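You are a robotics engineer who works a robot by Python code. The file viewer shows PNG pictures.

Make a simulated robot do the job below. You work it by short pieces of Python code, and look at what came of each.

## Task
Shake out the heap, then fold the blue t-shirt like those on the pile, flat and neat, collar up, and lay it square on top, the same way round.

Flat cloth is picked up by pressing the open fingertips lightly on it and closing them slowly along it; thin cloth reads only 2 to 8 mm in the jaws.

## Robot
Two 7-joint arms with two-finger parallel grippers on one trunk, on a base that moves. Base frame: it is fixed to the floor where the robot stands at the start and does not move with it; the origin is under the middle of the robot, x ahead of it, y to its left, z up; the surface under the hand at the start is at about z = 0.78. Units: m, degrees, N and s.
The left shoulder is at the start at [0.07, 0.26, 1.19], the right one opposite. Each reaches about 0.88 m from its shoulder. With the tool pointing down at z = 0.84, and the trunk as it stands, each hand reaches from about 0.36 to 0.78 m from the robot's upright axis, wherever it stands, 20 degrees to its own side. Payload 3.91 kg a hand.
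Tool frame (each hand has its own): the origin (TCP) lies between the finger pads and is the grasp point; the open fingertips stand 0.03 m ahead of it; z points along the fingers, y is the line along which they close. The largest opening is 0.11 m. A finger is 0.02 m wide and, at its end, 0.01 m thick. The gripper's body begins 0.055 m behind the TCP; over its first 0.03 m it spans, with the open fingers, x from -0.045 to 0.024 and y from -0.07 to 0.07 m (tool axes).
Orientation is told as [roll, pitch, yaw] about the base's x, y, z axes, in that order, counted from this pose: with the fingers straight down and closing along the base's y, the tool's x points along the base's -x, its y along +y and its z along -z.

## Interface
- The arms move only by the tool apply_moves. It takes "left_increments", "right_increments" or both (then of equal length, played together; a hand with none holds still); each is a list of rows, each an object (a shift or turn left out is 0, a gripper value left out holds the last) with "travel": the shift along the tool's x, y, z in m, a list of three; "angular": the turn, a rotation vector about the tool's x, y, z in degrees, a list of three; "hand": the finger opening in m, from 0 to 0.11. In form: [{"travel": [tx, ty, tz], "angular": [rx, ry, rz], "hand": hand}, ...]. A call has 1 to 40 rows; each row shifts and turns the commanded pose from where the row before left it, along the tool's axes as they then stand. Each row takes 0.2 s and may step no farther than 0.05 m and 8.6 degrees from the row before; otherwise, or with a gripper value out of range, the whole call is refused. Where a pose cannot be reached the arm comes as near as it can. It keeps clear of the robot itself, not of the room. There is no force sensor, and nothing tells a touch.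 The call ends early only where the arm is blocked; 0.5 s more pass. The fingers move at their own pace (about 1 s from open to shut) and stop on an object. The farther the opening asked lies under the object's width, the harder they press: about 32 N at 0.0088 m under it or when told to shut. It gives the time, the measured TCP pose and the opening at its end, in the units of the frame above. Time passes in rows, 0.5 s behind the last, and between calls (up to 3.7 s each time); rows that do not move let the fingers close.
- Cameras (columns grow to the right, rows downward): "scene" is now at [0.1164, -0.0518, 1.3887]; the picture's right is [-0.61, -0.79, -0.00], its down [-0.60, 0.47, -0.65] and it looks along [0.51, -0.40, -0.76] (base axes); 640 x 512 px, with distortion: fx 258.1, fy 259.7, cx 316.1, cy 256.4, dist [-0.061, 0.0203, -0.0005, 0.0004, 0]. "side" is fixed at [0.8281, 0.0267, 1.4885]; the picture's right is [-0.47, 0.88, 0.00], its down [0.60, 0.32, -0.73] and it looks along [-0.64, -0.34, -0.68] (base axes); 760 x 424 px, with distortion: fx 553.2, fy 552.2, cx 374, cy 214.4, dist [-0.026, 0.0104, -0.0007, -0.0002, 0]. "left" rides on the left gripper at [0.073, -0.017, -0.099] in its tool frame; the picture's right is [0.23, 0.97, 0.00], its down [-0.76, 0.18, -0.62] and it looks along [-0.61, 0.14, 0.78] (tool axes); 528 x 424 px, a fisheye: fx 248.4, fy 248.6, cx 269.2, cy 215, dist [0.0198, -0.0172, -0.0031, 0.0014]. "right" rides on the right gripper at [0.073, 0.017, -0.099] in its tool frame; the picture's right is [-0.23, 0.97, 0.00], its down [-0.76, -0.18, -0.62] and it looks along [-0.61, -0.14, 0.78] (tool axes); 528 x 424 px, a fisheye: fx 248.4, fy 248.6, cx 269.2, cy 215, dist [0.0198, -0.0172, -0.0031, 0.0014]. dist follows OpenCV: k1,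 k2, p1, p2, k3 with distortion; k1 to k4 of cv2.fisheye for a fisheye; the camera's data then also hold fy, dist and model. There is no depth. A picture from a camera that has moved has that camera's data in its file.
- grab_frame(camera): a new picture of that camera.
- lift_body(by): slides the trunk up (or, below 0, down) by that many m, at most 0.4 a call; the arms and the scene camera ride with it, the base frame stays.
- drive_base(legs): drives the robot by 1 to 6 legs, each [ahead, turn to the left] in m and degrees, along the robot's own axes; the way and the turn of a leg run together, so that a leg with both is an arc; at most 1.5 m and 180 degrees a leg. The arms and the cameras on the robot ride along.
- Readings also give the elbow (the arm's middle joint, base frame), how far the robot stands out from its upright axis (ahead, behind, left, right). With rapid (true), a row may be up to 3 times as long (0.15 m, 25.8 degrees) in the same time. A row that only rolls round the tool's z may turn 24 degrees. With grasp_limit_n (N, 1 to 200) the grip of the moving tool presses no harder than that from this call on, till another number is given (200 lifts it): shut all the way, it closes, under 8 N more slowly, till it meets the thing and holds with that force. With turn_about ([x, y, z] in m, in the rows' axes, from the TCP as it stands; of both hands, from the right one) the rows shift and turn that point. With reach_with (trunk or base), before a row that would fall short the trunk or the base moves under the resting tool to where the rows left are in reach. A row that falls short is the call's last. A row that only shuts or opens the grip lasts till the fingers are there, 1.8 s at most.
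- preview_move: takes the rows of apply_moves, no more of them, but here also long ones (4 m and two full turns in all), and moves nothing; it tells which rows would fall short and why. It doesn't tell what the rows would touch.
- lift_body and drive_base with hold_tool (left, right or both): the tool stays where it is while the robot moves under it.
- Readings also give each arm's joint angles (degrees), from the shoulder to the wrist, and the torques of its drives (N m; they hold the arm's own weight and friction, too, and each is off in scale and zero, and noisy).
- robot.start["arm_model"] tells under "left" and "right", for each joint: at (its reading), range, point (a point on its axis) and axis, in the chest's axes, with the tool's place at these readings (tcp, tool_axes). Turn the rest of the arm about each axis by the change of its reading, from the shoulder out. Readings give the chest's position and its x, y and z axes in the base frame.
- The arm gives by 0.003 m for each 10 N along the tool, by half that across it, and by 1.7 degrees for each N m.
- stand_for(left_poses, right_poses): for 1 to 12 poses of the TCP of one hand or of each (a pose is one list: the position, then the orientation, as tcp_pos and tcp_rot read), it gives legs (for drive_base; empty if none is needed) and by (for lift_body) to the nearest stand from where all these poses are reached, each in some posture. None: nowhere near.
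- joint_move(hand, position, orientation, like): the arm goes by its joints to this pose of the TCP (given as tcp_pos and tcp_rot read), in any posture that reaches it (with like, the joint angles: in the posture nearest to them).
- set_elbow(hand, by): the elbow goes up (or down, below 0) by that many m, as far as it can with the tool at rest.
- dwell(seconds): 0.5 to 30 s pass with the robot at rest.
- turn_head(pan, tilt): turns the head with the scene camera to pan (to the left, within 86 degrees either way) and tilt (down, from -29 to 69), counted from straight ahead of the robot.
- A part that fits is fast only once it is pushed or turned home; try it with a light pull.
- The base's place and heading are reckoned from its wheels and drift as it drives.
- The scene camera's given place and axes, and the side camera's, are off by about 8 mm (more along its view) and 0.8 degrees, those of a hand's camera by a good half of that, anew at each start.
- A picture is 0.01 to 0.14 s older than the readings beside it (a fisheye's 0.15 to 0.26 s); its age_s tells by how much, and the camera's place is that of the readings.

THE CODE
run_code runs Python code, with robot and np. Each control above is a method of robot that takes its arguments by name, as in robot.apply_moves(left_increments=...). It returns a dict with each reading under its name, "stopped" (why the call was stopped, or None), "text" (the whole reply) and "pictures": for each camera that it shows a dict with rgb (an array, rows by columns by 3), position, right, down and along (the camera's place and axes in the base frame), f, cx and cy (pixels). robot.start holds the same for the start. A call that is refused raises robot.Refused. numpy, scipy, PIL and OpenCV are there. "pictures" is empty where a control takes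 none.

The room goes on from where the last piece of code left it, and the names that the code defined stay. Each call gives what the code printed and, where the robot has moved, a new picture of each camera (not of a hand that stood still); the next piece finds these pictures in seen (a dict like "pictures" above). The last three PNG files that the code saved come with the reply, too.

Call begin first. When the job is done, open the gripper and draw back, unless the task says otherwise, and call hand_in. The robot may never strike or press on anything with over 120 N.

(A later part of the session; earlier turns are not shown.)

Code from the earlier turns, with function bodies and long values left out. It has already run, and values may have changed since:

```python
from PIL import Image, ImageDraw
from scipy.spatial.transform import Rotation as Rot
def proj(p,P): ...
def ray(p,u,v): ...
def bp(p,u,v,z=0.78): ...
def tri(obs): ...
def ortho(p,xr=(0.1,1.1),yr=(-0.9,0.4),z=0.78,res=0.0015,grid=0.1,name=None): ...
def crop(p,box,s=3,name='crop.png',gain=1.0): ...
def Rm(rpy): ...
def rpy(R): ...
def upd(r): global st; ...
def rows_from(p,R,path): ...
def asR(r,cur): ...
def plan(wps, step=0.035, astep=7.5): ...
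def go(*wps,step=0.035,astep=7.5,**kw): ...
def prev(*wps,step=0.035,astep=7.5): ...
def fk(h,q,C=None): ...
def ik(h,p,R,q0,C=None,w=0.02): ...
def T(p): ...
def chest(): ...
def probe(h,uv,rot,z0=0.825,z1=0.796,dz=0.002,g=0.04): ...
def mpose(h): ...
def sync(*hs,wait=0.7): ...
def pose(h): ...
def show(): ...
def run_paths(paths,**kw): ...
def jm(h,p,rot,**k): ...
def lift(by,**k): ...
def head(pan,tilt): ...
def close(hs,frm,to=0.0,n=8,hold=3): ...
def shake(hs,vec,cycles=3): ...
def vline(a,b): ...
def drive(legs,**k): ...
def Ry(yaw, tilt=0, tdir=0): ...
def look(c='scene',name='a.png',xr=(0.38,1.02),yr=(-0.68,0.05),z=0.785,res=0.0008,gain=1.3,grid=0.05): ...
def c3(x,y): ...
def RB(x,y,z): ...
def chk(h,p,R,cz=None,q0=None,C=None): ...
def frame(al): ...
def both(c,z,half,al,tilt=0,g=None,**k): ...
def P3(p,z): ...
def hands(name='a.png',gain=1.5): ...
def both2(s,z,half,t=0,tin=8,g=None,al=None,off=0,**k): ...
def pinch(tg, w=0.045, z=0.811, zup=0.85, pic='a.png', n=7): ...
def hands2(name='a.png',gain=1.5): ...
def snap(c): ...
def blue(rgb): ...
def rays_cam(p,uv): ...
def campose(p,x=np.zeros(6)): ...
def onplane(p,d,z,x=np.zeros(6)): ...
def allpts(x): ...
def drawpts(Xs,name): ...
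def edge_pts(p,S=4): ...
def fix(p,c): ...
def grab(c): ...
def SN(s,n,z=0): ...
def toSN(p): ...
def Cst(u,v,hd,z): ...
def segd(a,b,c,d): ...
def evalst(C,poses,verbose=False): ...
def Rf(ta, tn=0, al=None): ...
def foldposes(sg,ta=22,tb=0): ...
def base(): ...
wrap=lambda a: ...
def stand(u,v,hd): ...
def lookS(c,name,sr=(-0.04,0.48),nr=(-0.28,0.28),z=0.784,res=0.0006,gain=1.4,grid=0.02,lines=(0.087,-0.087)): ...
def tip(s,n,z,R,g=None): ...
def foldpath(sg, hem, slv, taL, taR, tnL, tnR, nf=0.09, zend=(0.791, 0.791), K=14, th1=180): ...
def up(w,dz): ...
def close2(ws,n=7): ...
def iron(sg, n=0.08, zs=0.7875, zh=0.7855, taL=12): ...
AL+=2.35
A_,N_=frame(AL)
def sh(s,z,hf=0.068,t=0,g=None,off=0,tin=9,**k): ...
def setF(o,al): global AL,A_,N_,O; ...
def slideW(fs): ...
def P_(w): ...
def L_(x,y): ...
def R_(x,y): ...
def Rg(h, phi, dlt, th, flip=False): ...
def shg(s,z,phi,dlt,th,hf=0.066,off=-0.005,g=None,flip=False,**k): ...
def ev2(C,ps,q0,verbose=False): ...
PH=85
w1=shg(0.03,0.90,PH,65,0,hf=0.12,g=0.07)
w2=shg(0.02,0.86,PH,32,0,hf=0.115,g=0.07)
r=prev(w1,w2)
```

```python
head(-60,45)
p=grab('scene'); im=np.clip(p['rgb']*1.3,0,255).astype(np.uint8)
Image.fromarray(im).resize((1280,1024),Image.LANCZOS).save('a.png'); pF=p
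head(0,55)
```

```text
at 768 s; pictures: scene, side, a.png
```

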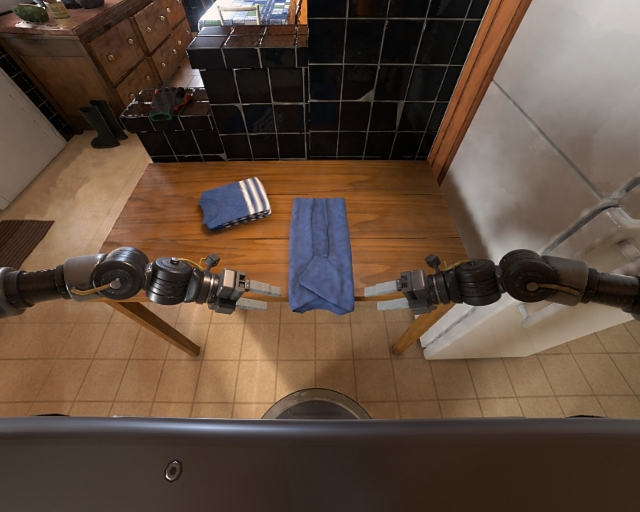

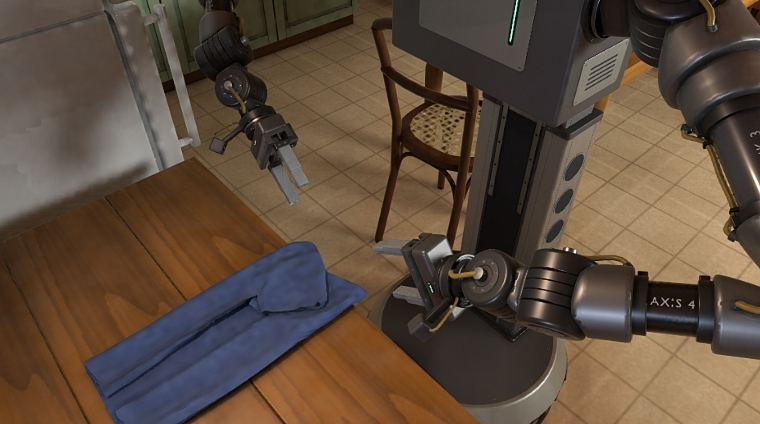

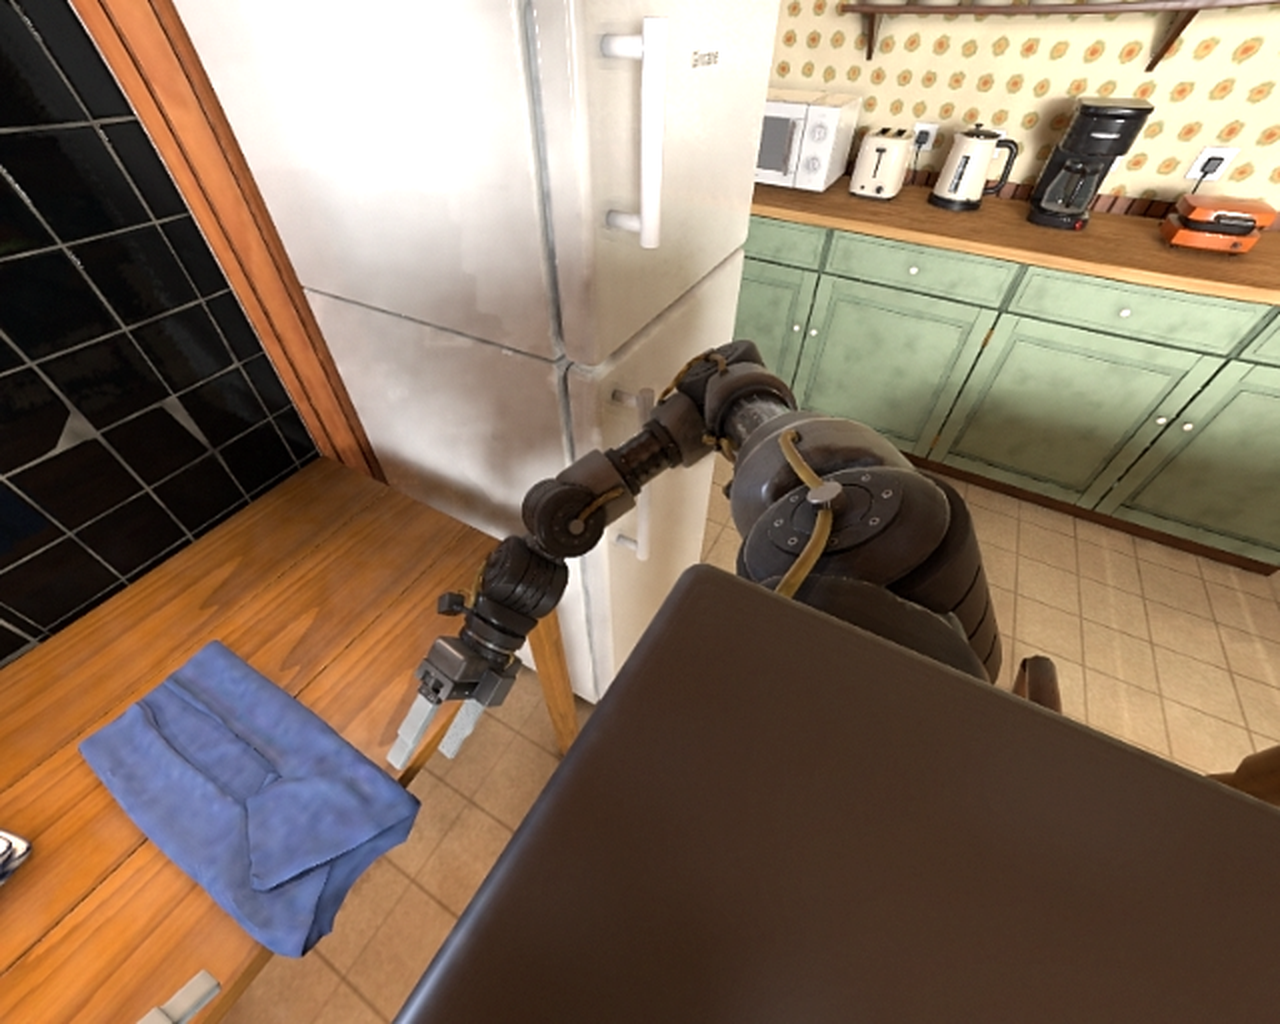

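```python
go(shg(0.03,0.81,PH,32,0,hf=0.108,g=0.07,step=0.02),dict(left=(None,),n=2)); show()
a=lookS('left','a.png',sr=(-0.02,0.12),nr=(-0.02,0.2),z=0.780,res=0.0003,gain=1.5,grid=0.01)
b=lookS('right','b.png',sr=(-0.02,0.12),nr=(-0.2,0.02),z=0.780,res=0.0003,gain=1.5,grid=0.01)
hands('c.png')
print(a['position'],b['position'])
```

```text
left [ 0.387 -0.076  0.825] [  57.8   -0.2 -175.6] err [-2.1 -0.6 -1.4] w 0.0698 q [ 51  51 -92 114 -20   2 -44] elb [0.27 0.34 1.06]
right [ 0.383 -0.343  0.824] [-58.1  -0.3 174.1] err [-3.4 -1.2 -1.8] w 0.0704 q [ 52  55 -94 113 -18   6 -45] elb [ 0.25 -0.74  1.07]
t 769.3 chest [-0.007 -0.191  1.224]
[0.455 0.023 0.86 ] [ 0.445 -0.435  0.856]
at 769 s; pictures: scene, right, left, side, a.png, b.png, c.png
```

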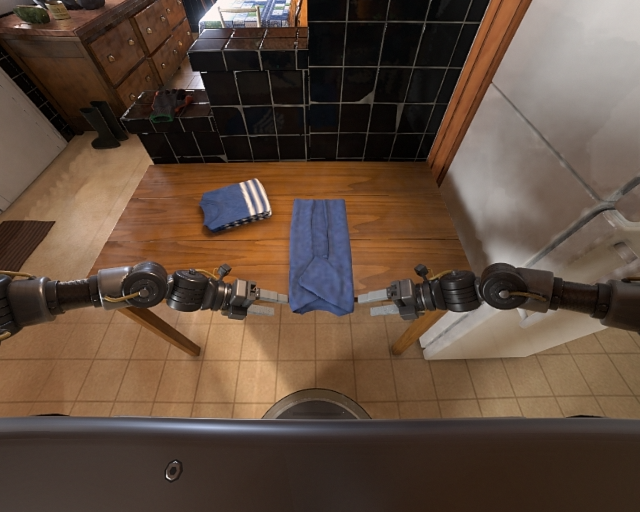

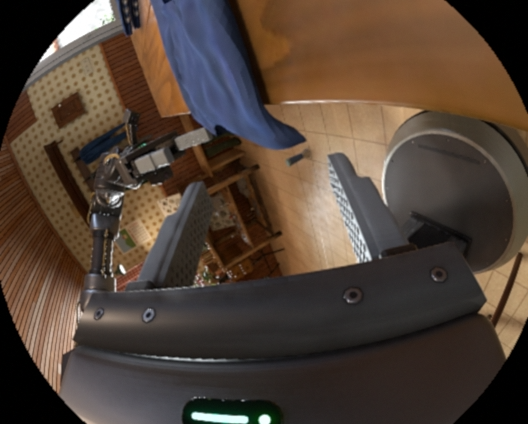

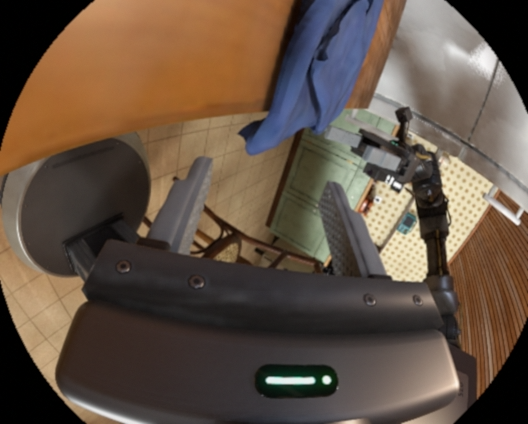

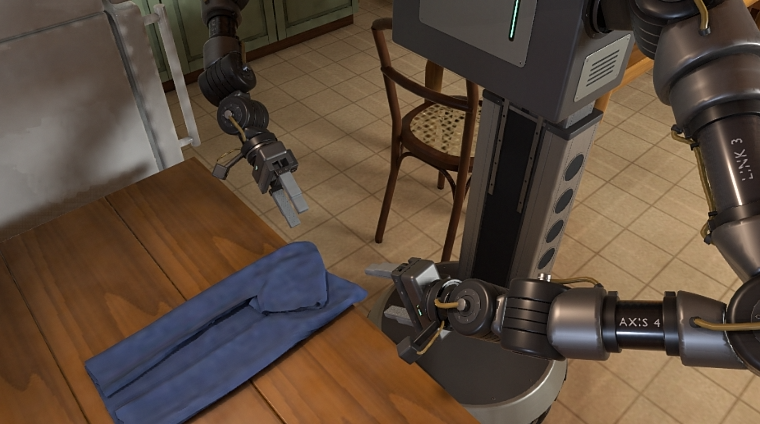

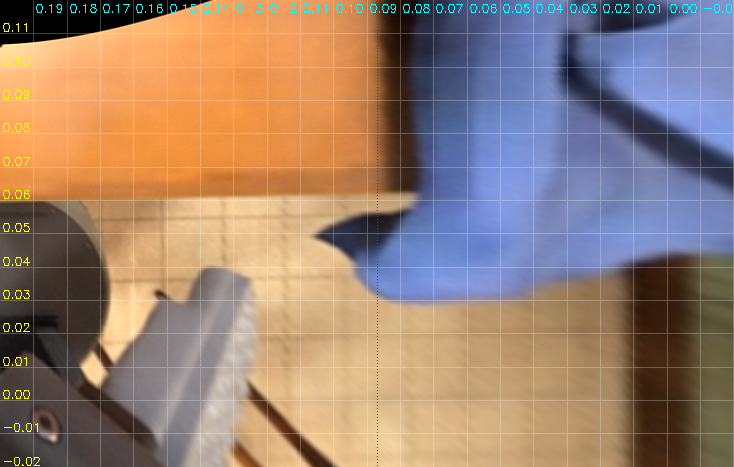

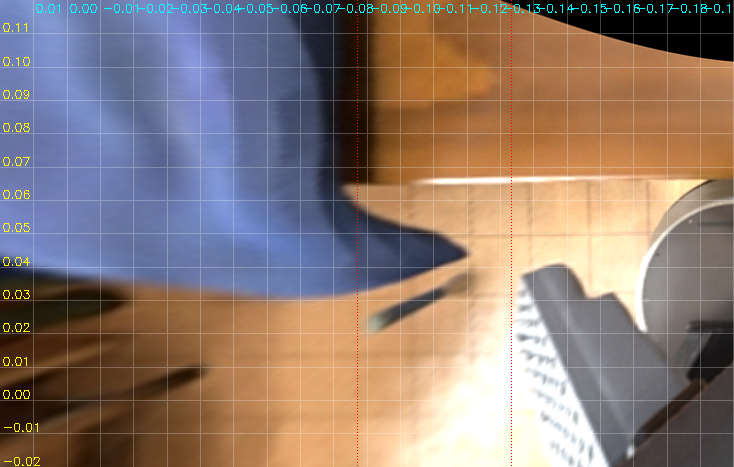

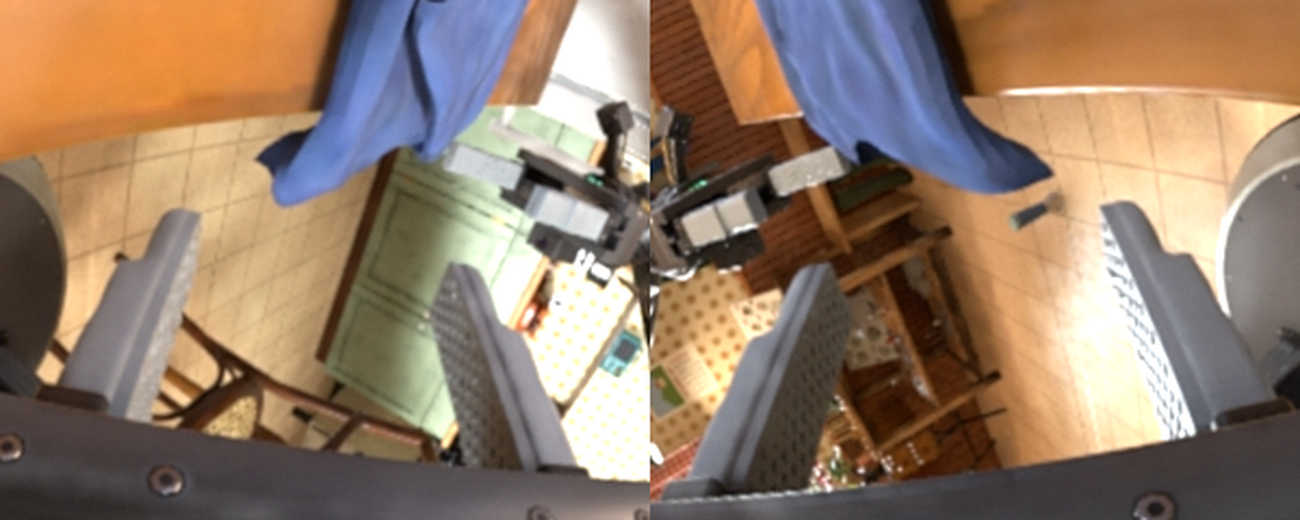

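```python
def lowtip(h,s,n,z,R,g,setg=True):
    c=R[:,1]*np.sign(R[2,1])      # closing axis, pointing up
    return (SN(s,n,z)+c*g/2-R[:,2]*0.03,R,g if setg else None)
def LT(nl,nr,z,g,dlt=32,th=0,ds=0,**k):
    return dict(left=lowtip('left',0.041+ds,nl,z,Rg('left',PH,dlt,th),g),right=lowtip('right',0.0445+ds,nr,z,Rg('right',PH,dlt,th),g),**k)
go(LT(0.115,-0.122,0.76,0.08,ds=-0.004,step=0.012),LT(0.105,-0.112,0.742,0.08,ds=-0.002,step=0.012),dict(left=(None,),n=1)); show()
go(LT(0.062,-0.068,0.742,0.08,step=0.01),dict(left=(None,),n=1)); show(); hands('a.png')
go(LT(0.058,-0.064,0.774,0.08,step=0.007),dict(left=(None,),n=2)); show(); hands('b.png')
p=grab('scene'); crop(p,(240,240,400,340),7,'c.png',1.4)
```

```text
left [ 0.4   -0.094  0.789] [  57.8   -0.2 -175.6] err [-0.2  0.7 -2.6] w 0.0798 q [ 49  46 -92 106 -18   4 -46] elb [0.28 0.32 1.04]
right [ 0.401 -0.321  0.789] [-58.1  -0.3 174.1] err [ 0.1 -1.  -2.6] w 0.0799 q [ 50  49 -94 106 -17   7 -47] elb [ 0.26 -0.72  1.04]
t 770.5 chest [-0.007 -0.192  1.225]
left [ 0.4   -0.137  0.79 ] [  57.8   -0.3 -175.6] err [-0.9  0.  -1.6] w 0.0798 q [ 48  41 -92 106 -19  -1 -45] elb [0.3  0.29 1.02]
right [ 0.404 -0.276  0.79 ] [-58.1  -0.3 174.1] err [ 0.3  0.2 -2.2] w 0.0799 q [ 49  43 -93 106 -18   2 -45] elb [ 0.29 -0.69  1.03]
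t 771.9 chest [-0.007 -0.192  1.225]
left [ 0.402 -0.14   0.822] [  57.8   -0.2 -175.5] err [ 0.8  1.8 -1.7] w 0.0798 q [ 52  42 -92 110 -20  -3 -41] elb [0.31 0.29 1.04]
right [ 0.4   -0.273  0.821] [-58.1  -0.3 174.1] err [-3.2 -0.8 -3. ] w 0.0799 q [ 52  44 -92 110 -20  -1 -42] elb [ 0.29 -0.7   1.05]
t 773.4 chest [-0.008 -0.191  1.227]
at 773 s; pictures: scene, right, left, side, a.png, b.png, c.png
```

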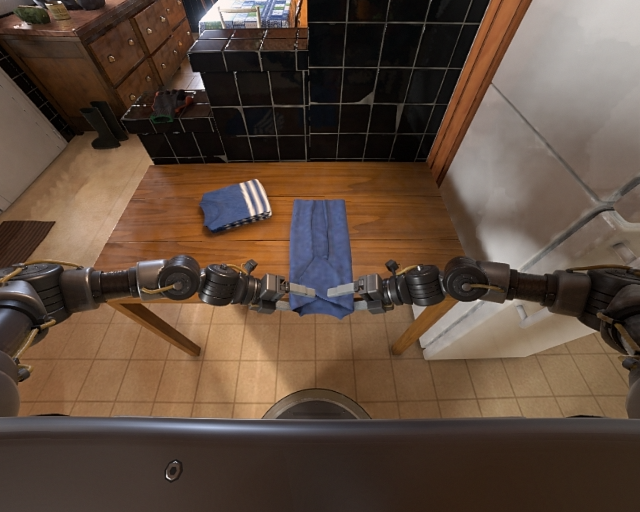

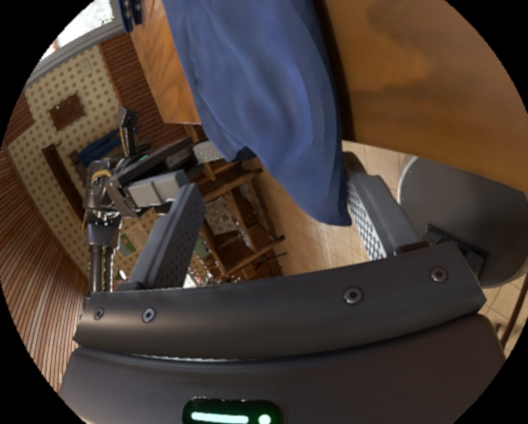

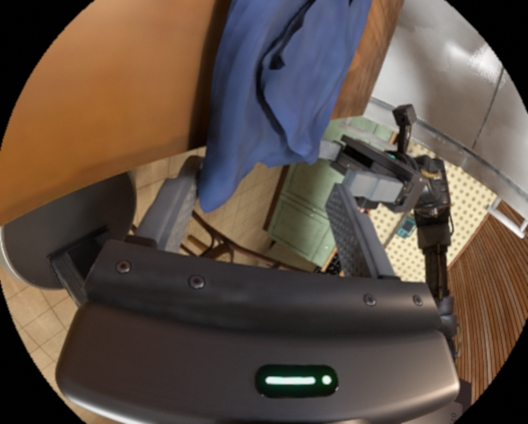

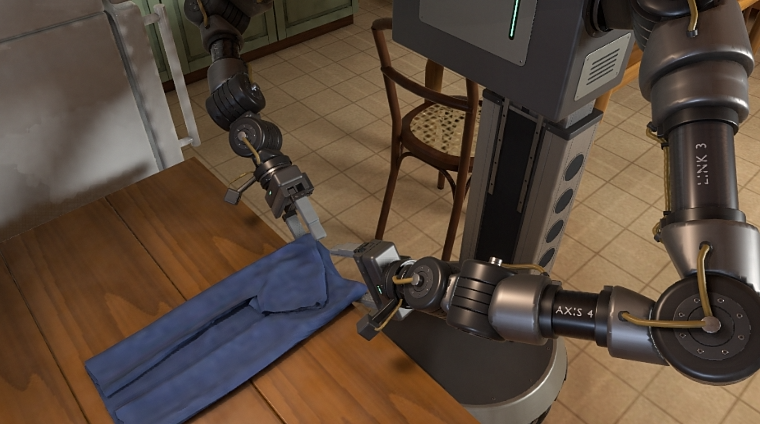

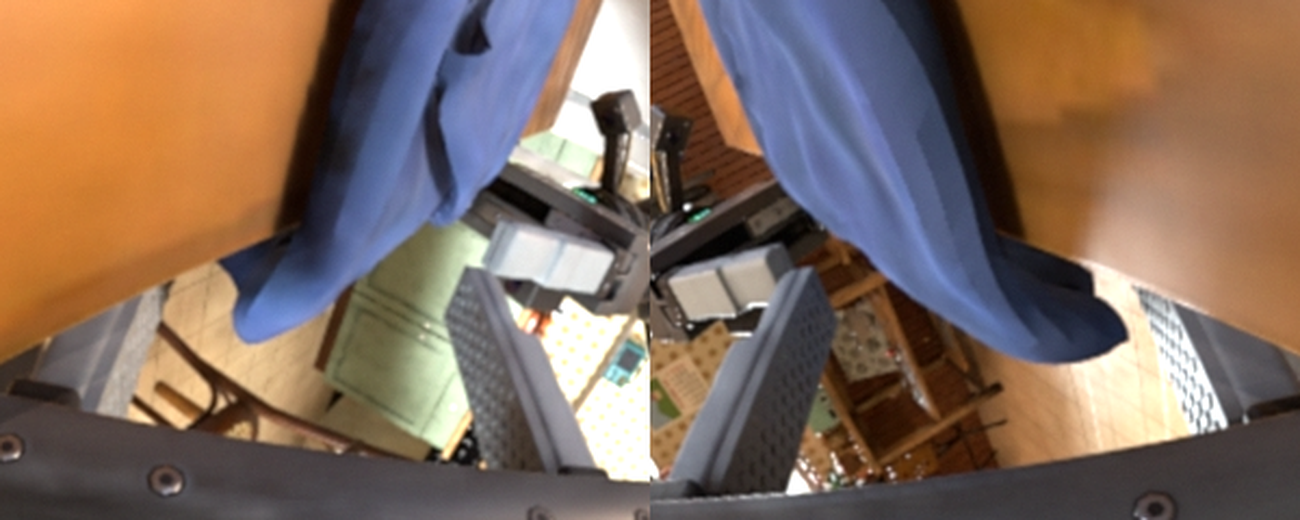

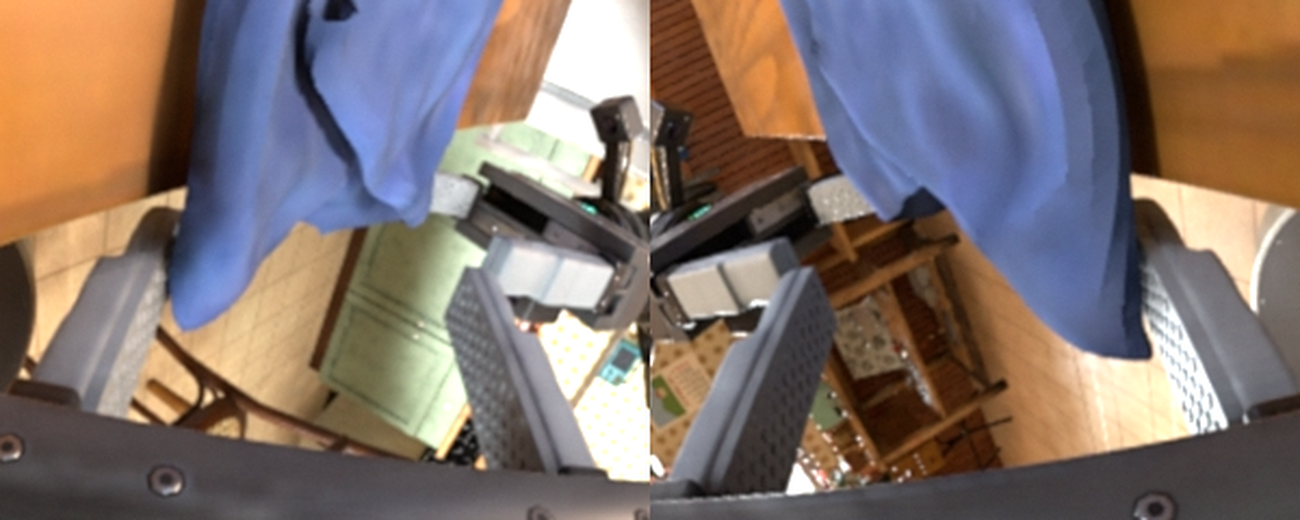

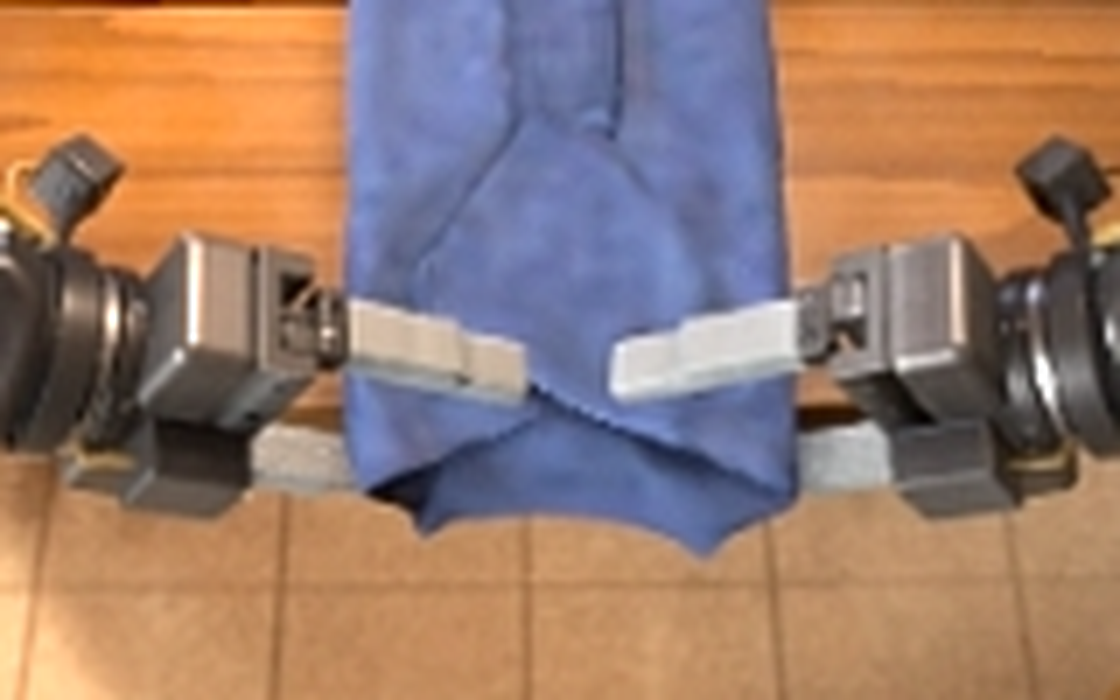

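```python
W=[LT(0.056,-0.062,0.776,g) for g in (0.07,0.06,0.05,0.04,0.032,0.024,0.016,0.008)]
go(*W,dict(left=(None,None,0.0),right=(None,None,0.0),n=3)); show(); hands('b.png')
p=grab('scene'); crop(p,(240,240,400,340),7,'c.png',1.4)
```

```text
left [ 0.398 -0.122  0.794] [  58.3   -0.2 -175.9] err [-1.6  2.2 -1.2] w 0.0038 q [ 49  42 -92 107 -18   0 -45] elb [0.29 0.3  1.03]
right [ 0.399 -0.288  0.797] [-58.8   0.2 174.7] err [-1.9  0.9  1.7] w 0.0046 q [ 50  45 -94 106 -17   3 -46] elb [ 0.28 -0.7   1.04]
t 776.5 chest [-0.008 -0.191  1.226]
at 777 s; pictures: scene, right, left, side, b.png, c.png
```

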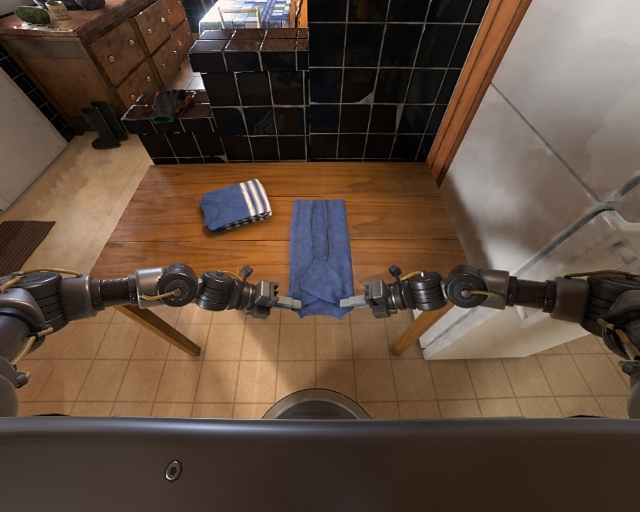

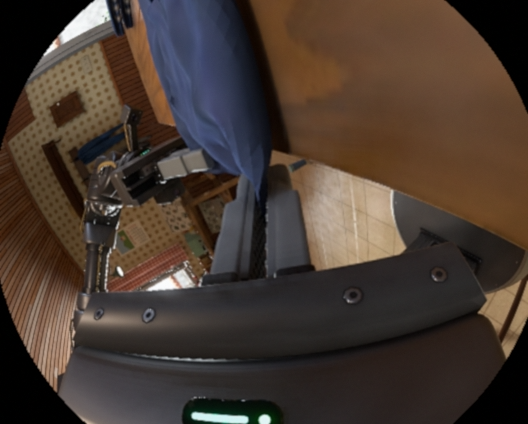

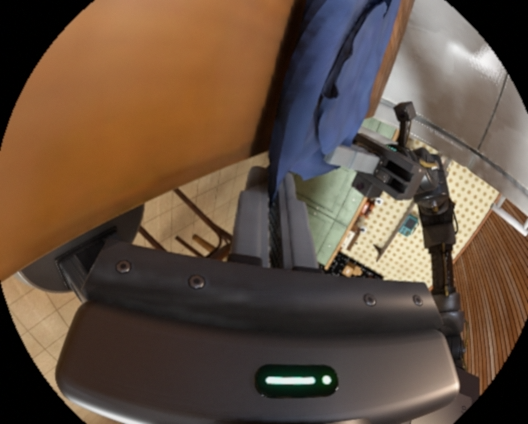

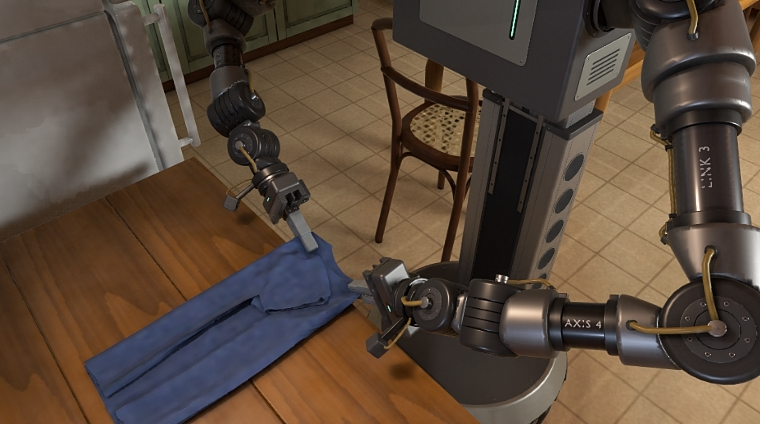

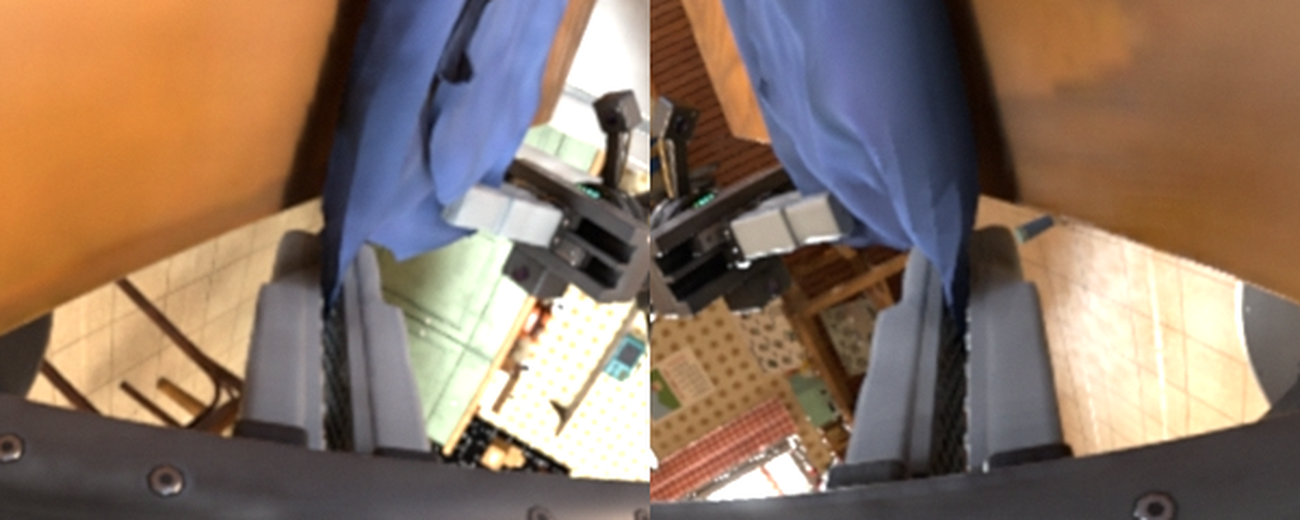

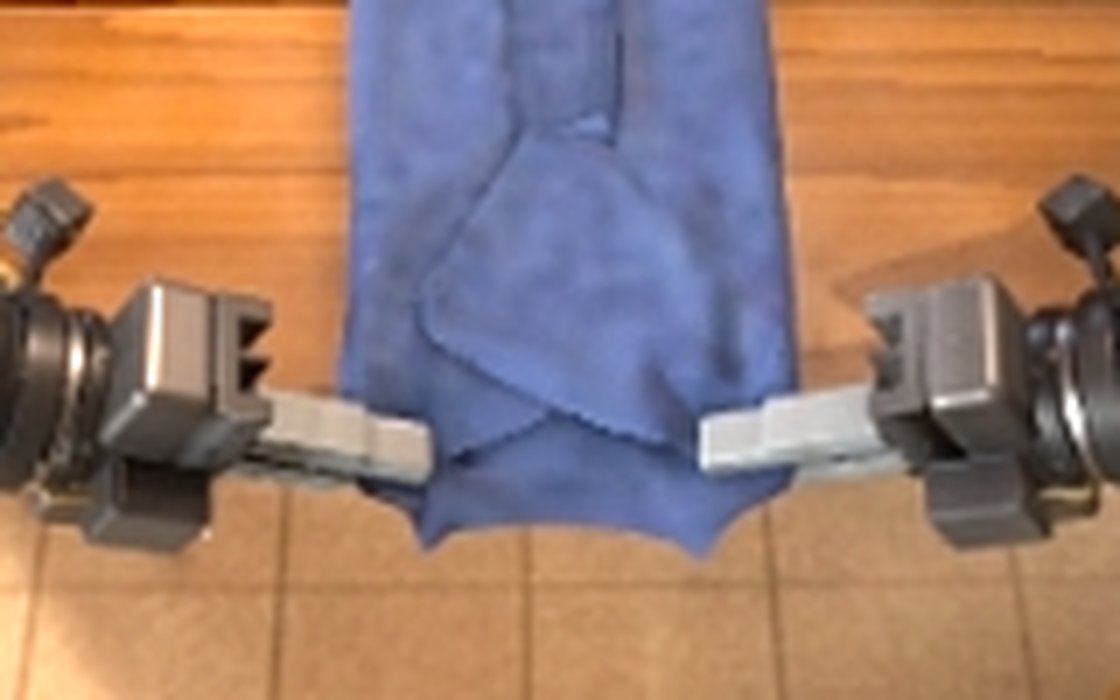

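```python
def G(s,z,dlt,th,dn=0,sp=0,g=None,ds=0,**k):
    return dict(left=tip(s-0.002+ds,0.054+dn+sp,z,Rg('left',PH,dlt,th),g),right=tip(s+0.002-ds,-0.060+dn-sp,z,Rg('right',PH,dlt,th),g),**k)
go(G(0.043,0.80,30,5),G(0.043,0.83,25,20),G(0.043,0.88,18,45),step=0.015,astep=6); show()
p=grab('scene'); crop(p,(220,170,420,340),6,'a.png',1.4)
go(G(0.05,0.93,14,65),step=0.015,astep=6); show()
p=grab('scene'); crop(p,(220,170,420,340),6,'b.png',1.4)
```

```text
left [ 0.398 -0.121  0.89 ] [  60.7  -41.2 -156.8] err [-1.9  0.4 -1.2] w 0.0038 q [ 50  48 -84 116 -20   6   5] elb [0.28 0.33 1.05]
right [ 0.4   -0.293  0.891] [-60.7 -41.1 155.5] err [-2.2 -2.  -0.4] w 0.0042 q [ 50  51 -84 116 -20   9   4] elb [ 0.25 -0.73  1.06]
t 779.0 chest [-0.007 -0.191  1.226]
left [ 0.407 -0.121  0.939] [  51.4  -59.2 -144.3] err [-0.9  0.3 -0.1] w 0.0038 q [ 52  49 -79 119 -22   9  29] elb [0.28 0.33 1.06]
right [ 0.409 -0.293  0.937] [-52.1 -59.5 143.3] err [-1.  -0.5 -2.9] w 0.0042 q [ 53  53 -81 118 -20  13  28] elb [ 0.26 -0.74  1.08]
t 780.8 chest [-0.007 -0.19   1.225]
at 781 s; pictures: scene, right, left, side, a.png, b.png
```

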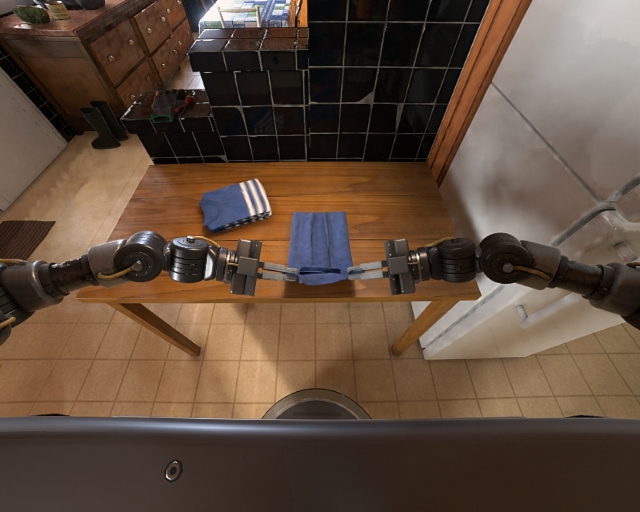

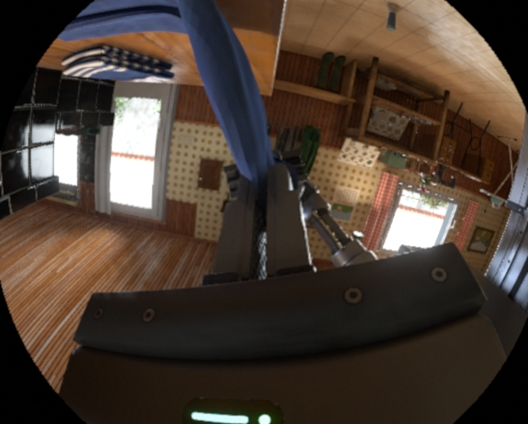

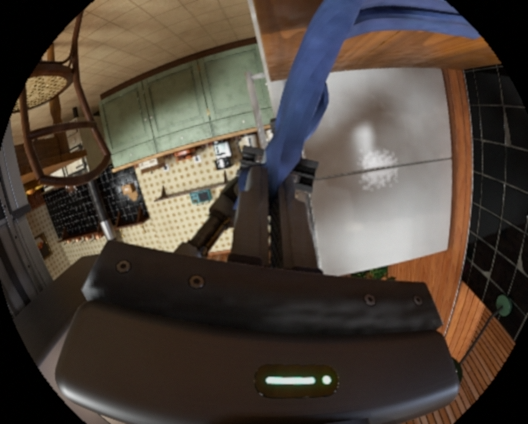

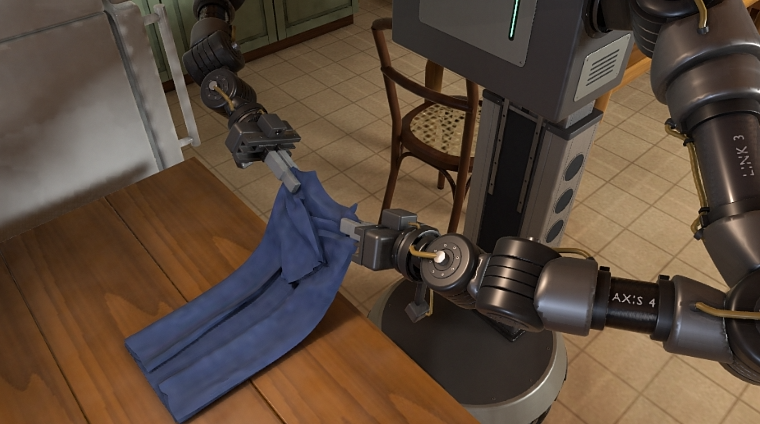

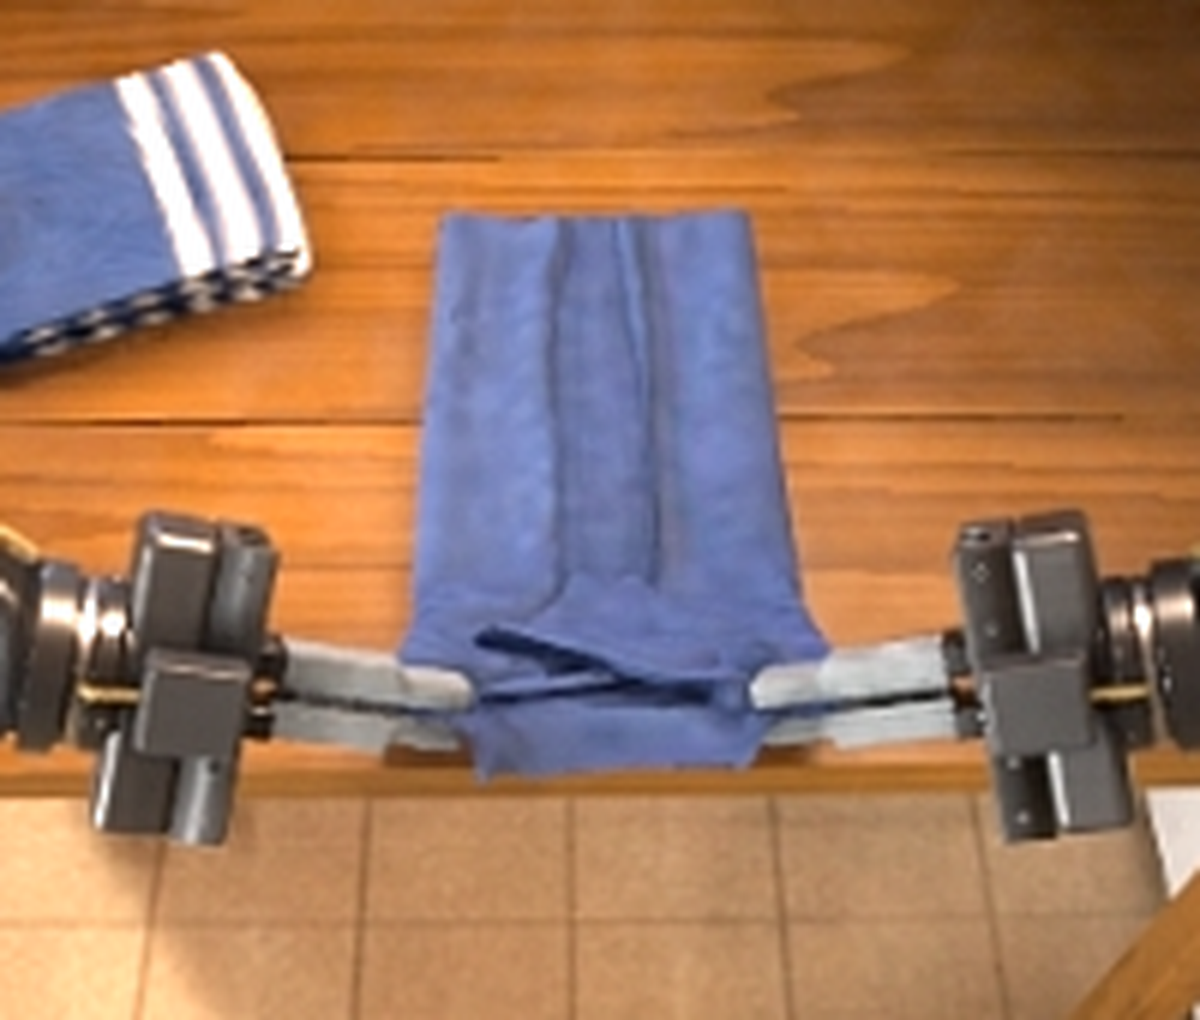

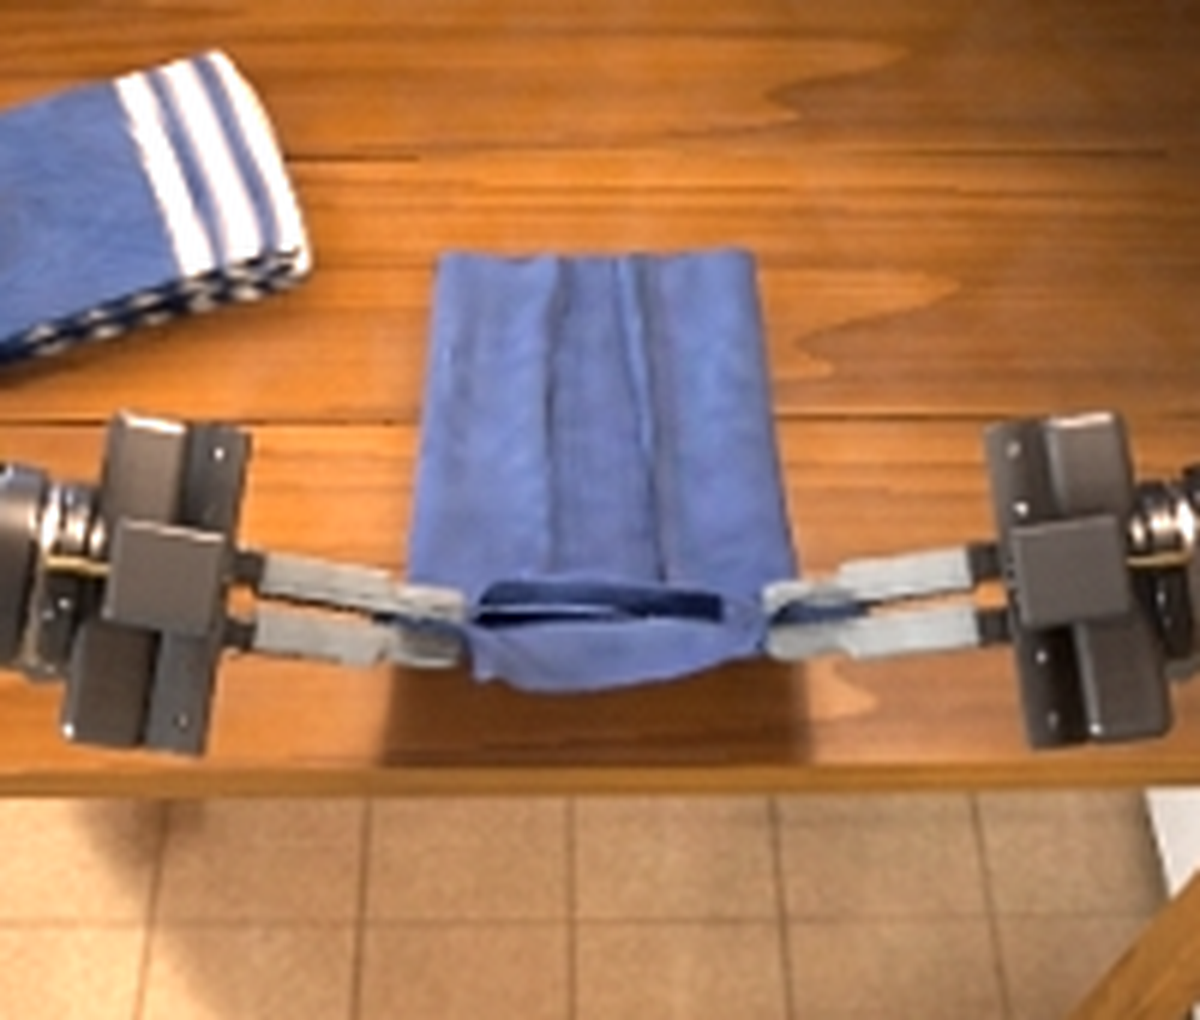

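```python
p=grab('side'); crop(p,(100,150,420,424),4,'a.png',1.5)
lookS('scene','b.png',sr=(0.0,0.44),nr=(-0.2,0.2),res=0.0006)
```

```text
at 781 s; pictures: a.png, b.png
```

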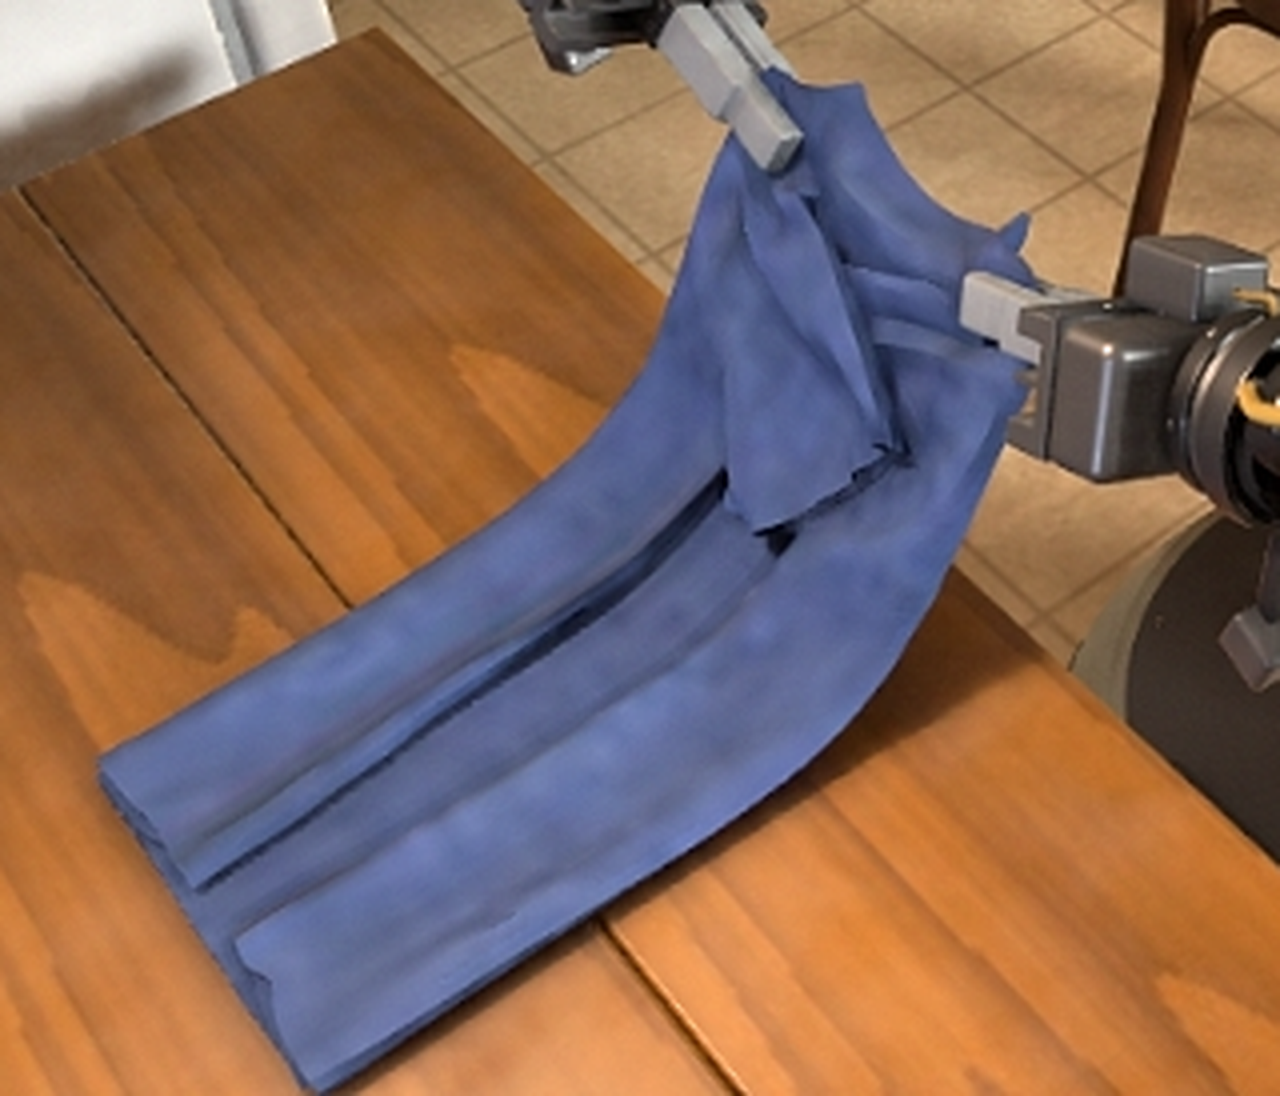

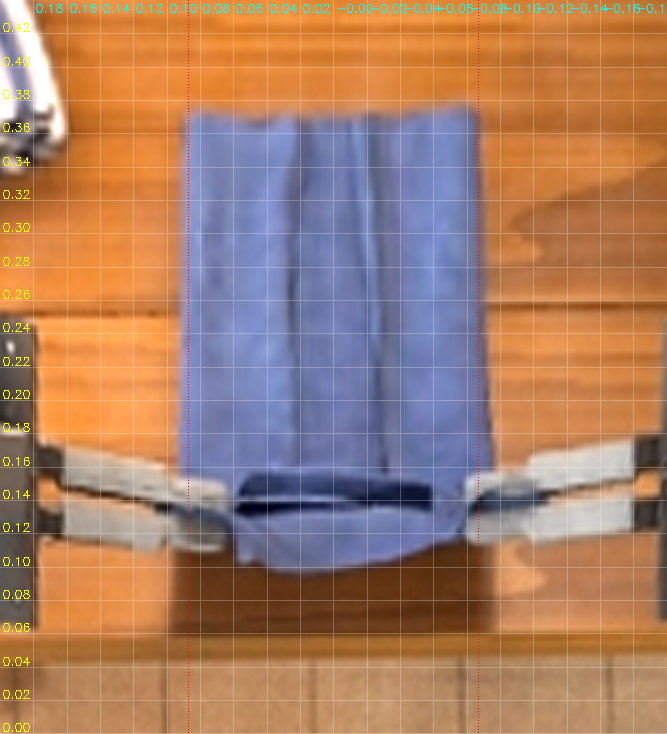

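```python
r=prev(G(-0.015,0.94,14,62))
go(G(-0.015,0.94,14,62),step=0.012,astep=6); show()
p=grab('side'); crop(p,(130,130,450,404),4,'a.png',1.5)
lookS('scene','b.png',sr=(0.0,0.44),nr=(-0.2,0.2),res=0.0006)
```

```text
every row is in reach
left [ 0.342 -0.119  0.947] [  54.5  -56.8 -147.5] err [-0.8  1.4 -2.5] w 0.0038 q [ 47  54 -79 131 -20   0  25] elb [0.25 0.35 1.06]
right [ 0.344 -0.292  0.948] [-55.2 -57.2 146.5] err [-1.  -0.8 -1.8] w 0.0042 q [ 48  57 -81 130 -18   4  24] elb [ 0.23 -0.76  1.08]
t 782.7 chest [-0.007 -0.19   1.225]
at 784 s; pictures: scene, right, left, side, a.png, b.png
```

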